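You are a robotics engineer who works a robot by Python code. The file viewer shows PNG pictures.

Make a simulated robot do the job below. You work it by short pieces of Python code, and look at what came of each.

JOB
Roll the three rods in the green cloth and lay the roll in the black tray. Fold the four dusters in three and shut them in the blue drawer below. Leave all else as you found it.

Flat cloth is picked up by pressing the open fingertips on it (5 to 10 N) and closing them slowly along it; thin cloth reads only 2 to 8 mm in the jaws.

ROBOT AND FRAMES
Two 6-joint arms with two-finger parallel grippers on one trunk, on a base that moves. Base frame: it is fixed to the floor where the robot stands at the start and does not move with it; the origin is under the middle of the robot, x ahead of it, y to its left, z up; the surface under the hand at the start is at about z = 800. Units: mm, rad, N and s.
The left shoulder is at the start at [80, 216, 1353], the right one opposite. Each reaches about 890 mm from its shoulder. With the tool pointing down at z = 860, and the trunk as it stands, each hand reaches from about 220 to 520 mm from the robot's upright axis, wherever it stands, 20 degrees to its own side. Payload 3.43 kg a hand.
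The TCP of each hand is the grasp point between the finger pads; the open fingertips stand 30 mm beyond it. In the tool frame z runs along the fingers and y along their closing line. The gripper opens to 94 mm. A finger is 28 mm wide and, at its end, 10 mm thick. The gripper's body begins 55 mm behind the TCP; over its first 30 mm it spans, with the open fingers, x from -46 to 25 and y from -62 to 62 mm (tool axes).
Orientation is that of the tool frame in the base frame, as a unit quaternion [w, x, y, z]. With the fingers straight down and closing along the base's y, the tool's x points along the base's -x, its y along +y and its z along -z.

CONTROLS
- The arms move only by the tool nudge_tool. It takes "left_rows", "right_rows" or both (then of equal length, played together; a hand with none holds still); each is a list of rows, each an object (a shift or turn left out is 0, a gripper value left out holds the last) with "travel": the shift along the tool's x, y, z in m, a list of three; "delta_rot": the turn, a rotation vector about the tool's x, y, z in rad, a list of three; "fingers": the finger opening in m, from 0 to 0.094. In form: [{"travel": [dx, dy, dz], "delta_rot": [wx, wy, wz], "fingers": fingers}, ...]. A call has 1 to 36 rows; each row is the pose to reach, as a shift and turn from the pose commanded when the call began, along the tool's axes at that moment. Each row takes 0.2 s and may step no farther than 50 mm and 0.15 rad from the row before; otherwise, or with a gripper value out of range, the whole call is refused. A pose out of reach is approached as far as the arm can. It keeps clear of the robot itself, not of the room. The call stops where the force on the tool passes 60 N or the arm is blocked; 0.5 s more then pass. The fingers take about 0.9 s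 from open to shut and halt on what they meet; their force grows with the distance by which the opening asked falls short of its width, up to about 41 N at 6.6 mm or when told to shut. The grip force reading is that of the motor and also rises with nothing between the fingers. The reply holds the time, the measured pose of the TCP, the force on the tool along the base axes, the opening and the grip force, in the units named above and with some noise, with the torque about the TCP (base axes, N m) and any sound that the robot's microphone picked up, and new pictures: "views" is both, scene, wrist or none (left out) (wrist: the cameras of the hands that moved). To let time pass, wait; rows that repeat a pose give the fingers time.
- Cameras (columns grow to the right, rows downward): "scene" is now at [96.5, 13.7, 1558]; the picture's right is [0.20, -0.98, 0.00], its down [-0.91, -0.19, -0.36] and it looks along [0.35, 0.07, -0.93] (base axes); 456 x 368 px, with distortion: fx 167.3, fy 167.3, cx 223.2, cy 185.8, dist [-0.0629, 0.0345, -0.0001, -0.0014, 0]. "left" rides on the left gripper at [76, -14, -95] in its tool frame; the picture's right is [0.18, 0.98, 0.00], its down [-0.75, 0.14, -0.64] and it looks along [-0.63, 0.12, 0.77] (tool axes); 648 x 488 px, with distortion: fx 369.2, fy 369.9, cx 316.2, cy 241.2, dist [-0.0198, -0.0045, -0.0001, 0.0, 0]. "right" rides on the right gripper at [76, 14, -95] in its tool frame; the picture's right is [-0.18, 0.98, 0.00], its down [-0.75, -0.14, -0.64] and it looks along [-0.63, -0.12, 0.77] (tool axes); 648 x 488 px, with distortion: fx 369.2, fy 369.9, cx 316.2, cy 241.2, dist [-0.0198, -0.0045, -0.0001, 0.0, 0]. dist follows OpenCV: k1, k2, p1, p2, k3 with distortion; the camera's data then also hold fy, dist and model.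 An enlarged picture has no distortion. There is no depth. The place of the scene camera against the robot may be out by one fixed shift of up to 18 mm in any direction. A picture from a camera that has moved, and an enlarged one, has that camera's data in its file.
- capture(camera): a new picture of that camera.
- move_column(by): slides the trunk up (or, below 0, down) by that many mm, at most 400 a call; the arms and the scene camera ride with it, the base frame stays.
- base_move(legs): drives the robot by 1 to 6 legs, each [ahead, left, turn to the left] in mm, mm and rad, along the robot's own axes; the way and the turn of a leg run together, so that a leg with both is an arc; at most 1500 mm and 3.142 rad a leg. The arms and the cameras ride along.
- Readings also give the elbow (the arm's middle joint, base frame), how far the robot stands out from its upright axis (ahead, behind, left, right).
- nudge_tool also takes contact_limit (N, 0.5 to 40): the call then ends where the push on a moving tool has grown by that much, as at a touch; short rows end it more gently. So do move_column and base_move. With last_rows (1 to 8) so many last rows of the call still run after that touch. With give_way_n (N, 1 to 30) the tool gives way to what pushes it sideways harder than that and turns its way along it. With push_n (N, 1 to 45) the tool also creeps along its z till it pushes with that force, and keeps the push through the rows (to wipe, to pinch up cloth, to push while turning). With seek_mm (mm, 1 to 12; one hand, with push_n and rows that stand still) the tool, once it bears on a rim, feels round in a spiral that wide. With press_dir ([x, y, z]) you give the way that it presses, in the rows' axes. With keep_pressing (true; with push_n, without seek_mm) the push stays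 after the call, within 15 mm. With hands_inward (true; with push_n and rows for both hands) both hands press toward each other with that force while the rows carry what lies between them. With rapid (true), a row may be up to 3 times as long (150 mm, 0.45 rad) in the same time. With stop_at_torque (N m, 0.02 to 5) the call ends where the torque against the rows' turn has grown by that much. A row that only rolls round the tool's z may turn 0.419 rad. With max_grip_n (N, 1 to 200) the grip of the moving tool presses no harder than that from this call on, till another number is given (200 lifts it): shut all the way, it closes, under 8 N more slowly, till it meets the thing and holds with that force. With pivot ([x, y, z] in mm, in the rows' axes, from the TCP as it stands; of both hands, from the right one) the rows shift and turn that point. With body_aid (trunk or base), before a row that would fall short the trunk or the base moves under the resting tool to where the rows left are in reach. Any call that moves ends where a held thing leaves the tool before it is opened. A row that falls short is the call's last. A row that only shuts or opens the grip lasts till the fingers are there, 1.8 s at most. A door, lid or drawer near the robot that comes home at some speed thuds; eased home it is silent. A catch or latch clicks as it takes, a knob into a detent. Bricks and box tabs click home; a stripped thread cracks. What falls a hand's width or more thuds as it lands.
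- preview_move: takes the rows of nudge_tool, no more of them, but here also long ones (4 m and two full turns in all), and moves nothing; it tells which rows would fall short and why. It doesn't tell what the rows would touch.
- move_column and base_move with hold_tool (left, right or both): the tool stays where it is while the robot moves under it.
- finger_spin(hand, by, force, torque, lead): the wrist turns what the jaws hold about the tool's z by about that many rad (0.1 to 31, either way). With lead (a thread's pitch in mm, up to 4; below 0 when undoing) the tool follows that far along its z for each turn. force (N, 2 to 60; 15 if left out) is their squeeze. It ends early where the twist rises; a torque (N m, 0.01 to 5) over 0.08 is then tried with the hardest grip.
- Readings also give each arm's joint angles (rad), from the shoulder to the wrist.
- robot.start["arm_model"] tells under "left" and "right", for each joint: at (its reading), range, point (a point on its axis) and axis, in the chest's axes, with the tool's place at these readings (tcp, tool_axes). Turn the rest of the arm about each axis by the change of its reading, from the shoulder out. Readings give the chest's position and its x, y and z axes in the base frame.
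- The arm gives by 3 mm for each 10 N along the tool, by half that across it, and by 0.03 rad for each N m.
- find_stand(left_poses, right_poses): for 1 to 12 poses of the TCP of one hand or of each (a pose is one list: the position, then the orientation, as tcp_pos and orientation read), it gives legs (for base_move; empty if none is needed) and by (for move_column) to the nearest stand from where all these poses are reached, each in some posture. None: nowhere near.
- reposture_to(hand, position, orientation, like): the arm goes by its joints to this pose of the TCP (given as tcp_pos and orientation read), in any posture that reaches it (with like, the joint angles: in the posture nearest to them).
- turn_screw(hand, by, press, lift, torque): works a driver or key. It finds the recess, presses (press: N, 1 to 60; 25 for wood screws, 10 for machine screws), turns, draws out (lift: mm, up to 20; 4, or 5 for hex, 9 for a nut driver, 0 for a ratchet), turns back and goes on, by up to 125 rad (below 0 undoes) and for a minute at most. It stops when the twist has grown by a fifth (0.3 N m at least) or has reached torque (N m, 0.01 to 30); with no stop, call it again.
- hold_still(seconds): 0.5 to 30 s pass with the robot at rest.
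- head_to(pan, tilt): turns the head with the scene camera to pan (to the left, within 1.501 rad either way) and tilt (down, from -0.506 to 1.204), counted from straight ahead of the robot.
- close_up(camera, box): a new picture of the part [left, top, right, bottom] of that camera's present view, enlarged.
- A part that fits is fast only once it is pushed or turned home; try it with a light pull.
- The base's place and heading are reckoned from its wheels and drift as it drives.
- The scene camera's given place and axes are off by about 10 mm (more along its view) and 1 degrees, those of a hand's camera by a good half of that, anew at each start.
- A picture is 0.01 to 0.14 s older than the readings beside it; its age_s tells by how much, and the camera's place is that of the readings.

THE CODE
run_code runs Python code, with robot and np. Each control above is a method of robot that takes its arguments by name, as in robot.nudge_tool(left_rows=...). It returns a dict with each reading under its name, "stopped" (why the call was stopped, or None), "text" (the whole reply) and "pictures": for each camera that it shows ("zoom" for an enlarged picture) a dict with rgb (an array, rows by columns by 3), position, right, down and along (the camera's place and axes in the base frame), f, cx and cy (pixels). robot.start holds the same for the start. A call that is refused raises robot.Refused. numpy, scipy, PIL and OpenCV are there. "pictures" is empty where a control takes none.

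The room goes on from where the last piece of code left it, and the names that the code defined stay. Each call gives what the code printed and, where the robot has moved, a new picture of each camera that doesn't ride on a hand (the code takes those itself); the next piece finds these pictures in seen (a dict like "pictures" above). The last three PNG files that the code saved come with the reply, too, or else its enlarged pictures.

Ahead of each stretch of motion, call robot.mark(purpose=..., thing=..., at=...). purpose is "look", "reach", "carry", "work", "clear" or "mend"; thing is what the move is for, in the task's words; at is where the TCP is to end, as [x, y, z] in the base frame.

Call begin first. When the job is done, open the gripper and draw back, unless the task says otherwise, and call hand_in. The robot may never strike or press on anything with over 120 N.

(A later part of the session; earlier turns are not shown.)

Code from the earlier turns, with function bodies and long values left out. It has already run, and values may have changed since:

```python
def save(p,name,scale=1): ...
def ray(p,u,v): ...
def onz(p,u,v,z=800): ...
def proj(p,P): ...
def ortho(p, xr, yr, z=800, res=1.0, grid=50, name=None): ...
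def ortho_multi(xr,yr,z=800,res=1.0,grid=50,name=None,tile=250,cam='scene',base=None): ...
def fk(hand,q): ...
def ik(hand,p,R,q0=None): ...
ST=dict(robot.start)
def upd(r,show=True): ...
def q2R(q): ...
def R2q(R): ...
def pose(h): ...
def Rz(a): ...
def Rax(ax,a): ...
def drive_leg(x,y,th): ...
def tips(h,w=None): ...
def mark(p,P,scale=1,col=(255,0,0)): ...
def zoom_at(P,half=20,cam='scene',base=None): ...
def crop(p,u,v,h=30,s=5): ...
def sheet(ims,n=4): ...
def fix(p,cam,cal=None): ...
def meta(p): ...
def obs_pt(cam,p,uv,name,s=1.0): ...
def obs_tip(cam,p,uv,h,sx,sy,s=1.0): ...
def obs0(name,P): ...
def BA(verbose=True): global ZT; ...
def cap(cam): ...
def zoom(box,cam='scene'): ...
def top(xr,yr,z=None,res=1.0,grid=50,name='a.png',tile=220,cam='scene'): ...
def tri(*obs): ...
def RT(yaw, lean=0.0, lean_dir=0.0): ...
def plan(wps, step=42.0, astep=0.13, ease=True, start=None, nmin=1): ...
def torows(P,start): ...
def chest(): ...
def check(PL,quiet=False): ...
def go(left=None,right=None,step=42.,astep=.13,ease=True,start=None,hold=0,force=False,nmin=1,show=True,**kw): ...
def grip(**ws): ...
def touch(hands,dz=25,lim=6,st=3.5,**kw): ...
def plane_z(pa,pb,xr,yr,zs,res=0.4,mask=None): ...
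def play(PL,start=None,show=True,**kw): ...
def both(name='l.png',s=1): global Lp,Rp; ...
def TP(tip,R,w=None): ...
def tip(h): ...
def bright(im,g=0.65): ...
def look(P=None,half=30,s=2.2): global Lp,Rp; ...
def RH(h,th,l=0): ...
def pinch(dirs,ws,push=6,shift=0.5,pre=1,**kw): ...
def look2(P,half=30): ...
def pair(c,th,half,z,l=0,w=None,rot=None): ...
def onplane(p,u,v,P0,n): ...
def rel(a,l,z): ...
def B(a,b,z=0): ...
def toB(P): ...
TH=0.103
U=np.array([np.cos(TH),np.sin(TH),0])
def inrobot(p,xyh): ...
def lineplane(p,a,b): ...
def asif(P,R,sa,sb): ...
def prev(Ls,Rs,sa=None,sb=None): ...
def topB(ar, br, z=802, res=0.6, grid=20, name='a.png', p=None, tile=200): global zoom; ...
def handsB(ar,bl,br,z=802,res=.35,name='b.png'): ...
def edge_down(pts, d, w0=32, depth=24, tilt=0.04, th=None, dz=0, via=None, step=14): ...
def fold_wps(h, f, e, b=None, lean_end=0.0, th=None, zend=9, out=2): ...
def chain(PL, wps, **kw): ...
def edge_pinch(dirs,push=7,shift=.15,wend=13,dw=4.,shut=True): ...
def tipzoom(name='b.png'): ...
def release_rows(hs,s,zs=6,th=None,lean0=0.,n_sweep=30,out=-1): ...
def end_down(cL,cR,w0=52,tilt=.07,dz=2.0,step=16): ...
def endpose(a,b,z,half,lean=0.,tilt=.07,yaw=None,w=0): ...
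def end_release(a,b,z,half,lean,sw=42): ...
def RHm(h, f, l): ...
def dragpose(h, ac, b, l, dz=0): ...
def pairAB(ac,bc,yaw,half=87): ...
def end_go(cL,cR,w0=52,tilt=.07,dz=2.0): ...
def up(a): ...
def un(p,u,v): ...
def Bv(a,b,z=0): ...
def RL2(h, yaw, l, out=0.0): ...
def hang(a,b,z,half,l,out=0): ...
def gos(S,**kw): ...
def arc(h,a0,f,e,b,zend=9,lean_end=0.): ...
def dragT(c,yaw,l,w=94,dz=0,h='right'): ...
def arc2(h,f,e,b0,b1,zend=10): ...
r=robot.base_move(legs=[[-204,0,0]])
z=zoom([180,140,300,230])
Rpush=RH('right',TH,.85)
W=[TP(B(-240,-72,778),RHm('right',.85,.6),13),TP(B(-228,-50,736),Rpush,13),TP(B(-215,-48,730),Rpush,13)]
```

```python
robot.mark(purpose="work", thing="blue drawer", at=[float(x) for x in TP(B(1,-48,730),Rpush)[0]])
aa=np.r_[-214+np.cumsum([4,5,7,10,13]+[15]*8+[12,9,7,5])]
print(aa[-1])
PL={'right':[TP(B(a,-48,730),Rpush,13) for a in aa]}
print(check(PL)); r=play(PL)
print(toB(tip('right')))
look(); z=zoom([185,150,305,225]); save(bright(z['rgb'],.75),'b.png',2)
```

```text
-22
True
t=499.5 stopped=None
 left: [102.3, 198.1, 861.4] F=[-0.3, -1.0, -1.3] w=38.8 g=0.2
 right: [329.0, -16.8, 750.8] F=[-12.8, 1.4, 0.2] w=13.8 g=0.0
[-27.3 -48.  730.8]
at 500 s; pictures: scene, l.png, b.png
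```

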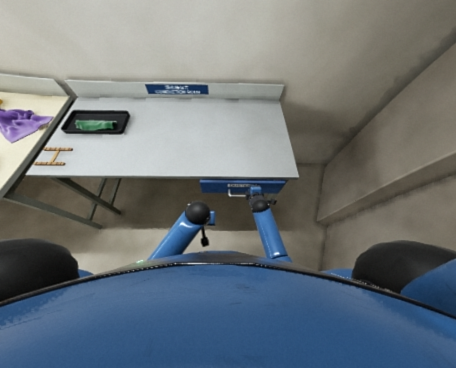

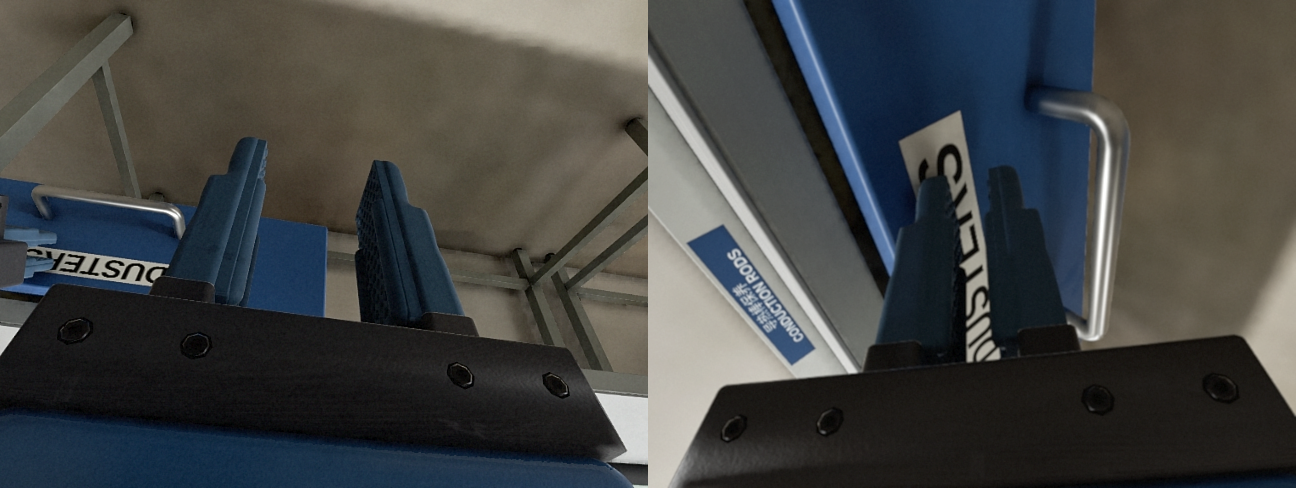

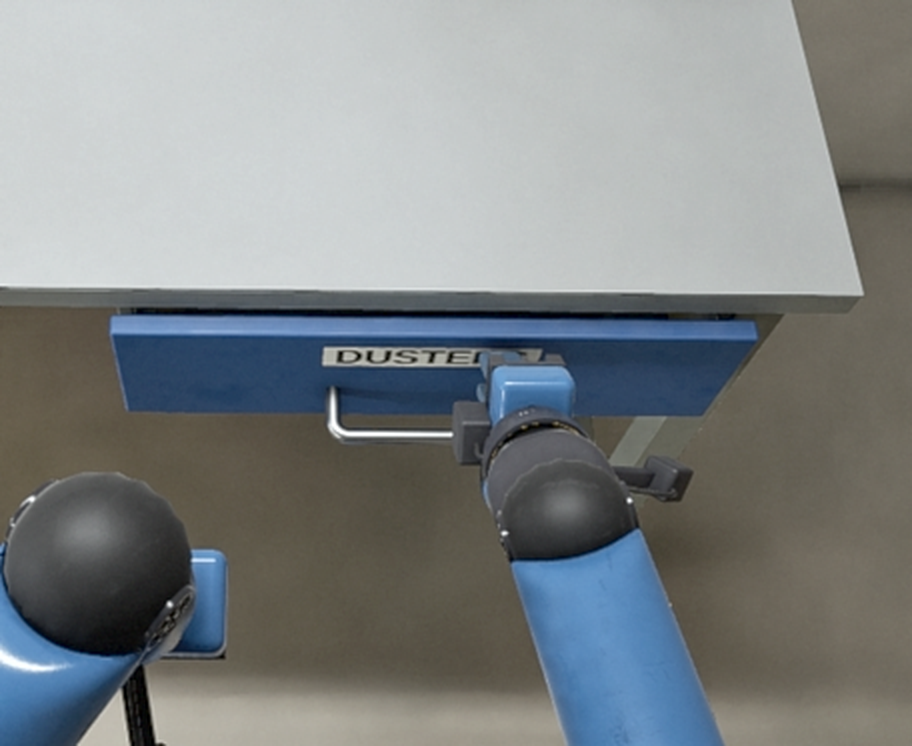

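```python
p,R=pose('right')
PL={'right':[(p+U*d,R,13) for d in np.arange(4,45,4)]}
r=play(PL,contact_limit=14)
print(toB(tip('right')))
look(); z=zoom([185,150,305,225]); save(bright(z['rgb'],.75),'b.png',2)
```

```text
t=502.1 stopped=stopped in row 11 (right hand): the force on the tool changed by as much as was asked; the commanded pose now lies on the row's line, as far along as the tool got
 left: [102.9, 198.3, 861.4] F=[-0.2, 0.0, -0.3] w=38.8 g=0.1
 right: [356.6, -13.8, 751.0] F=[-7.0, 0.8, -1.5] w=14.1 g=0.1
  >> ['heard: thud', "stopped in row 11 (right hand): the force on the tool changed by as much as was asked; the commanded pose now lies on the row's line, as far along as the tool got"]
[ 5.000e-01 -4.780e+01  7.311e+02]
at 502 s; pictures: scene, l.png, b.png
```

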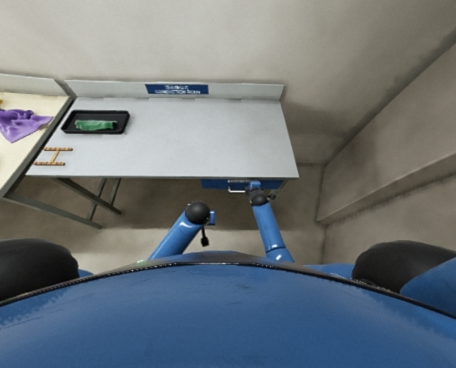

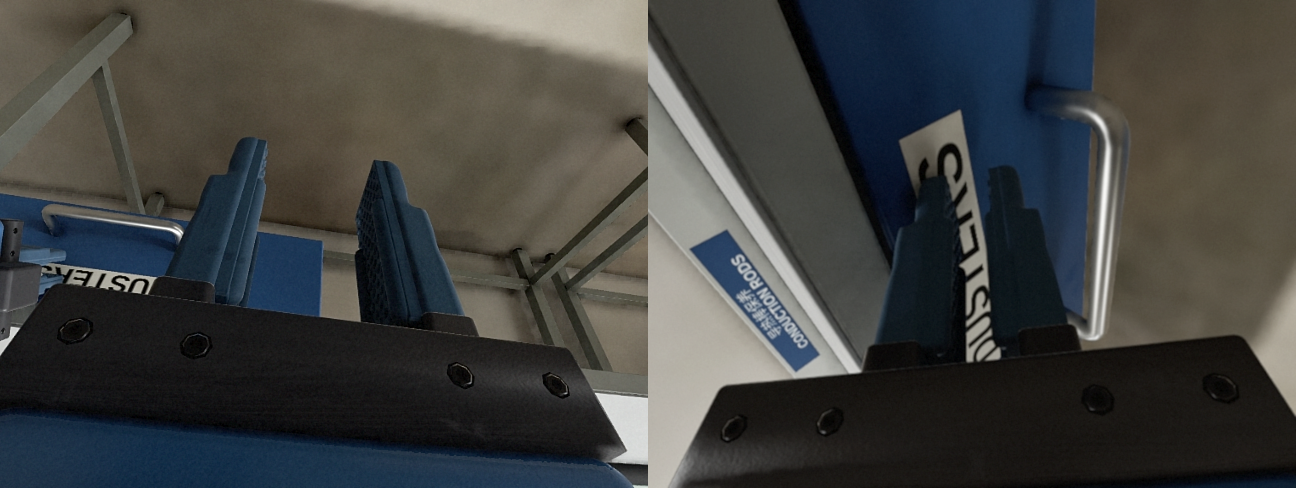

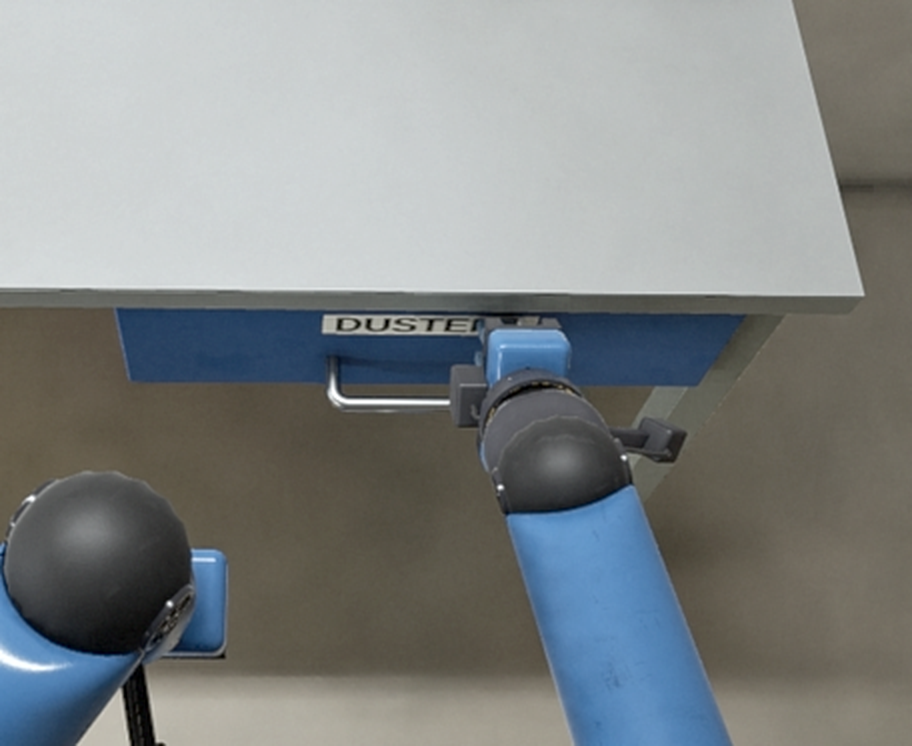

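```python
Wr=[TP(B(-50,-52,748),Rpush,30),TP(B(-170,-85,815),RH('right',TH,.55),85)]
pl,Rl=pose('left')
robot.mark(purpose="clear", thing="blue drawer", at=[float(x) for x in Wr[-1][0]])
go(right=Wr,left=[(pl,Rl,50),(pl,Rl,85)],step=35)
z=zoom([185,150,305,225]); save(bright(z['rgb'],.75),'a.png',2)
print('bar',[toB(onz(z,u/2,v/2,680)).round() for u,v in[(400,405),(440,405)]])
z2=zoom([55,100,140,145]); save(bright(z2['rgb'],.75),'b.png',2)
z3=zoom([15,70,310,260]); save(bright(z3['rgb'],.85),'c.png',2)
```

```text
t=503.9 stopped=None
 left: [103.8, 198.2, 860.8] F=[-1.0, -0.1, 0.3] w=85.1 g=0.0
 right: [199.8, -67.1, 838.5] F=[-0.9, 0.5, -2.6] w=84.6 g=0.1
bar [array([-29.,  22., 680.]), array([-29., -10., 680.])]
at 504 s; pictures: scene, a.png, b.png, c.png
```

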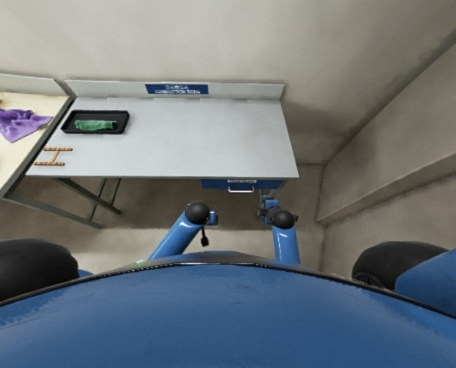

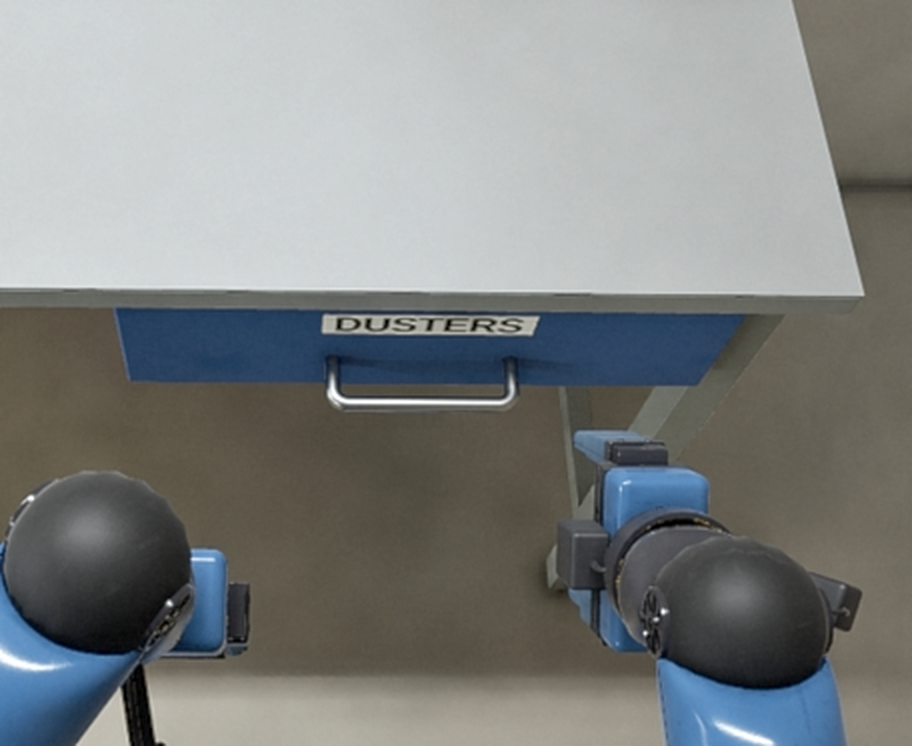

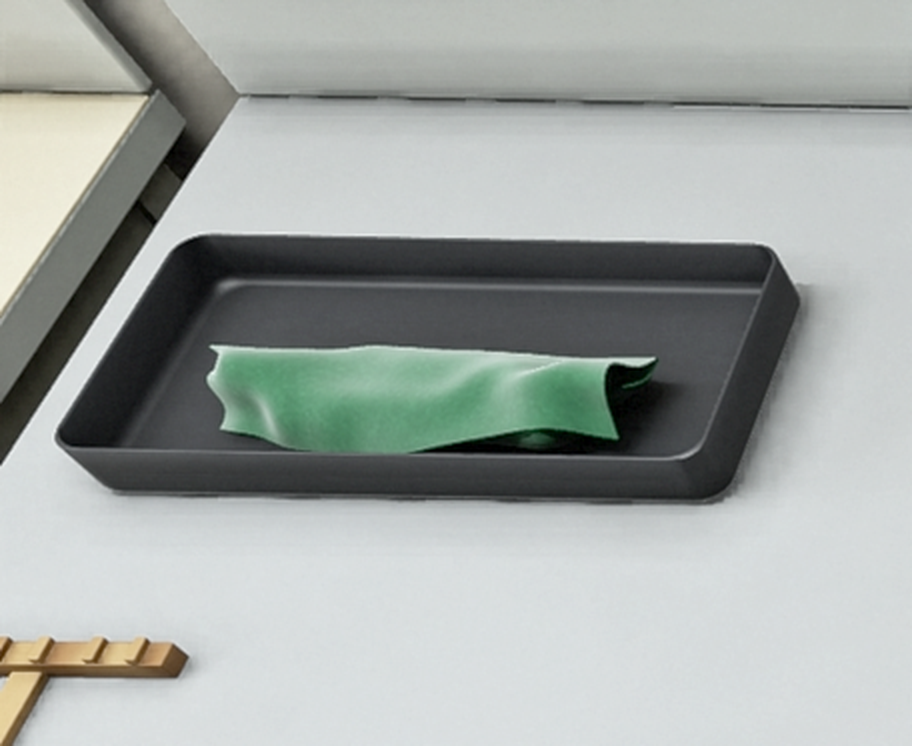

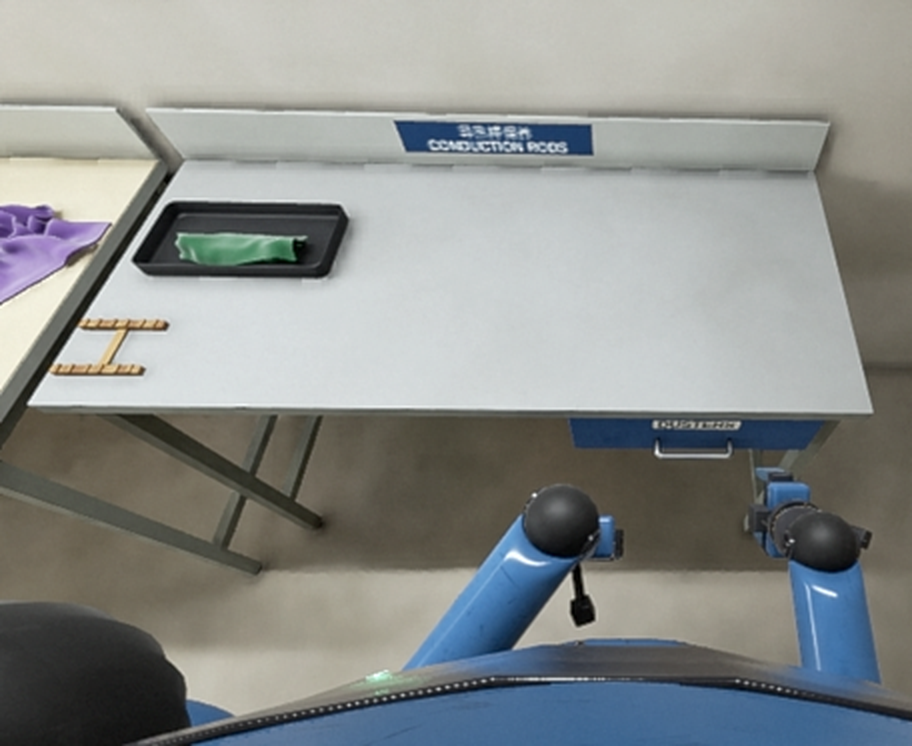

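Request:
hand_in()

```text
Handed in.
```

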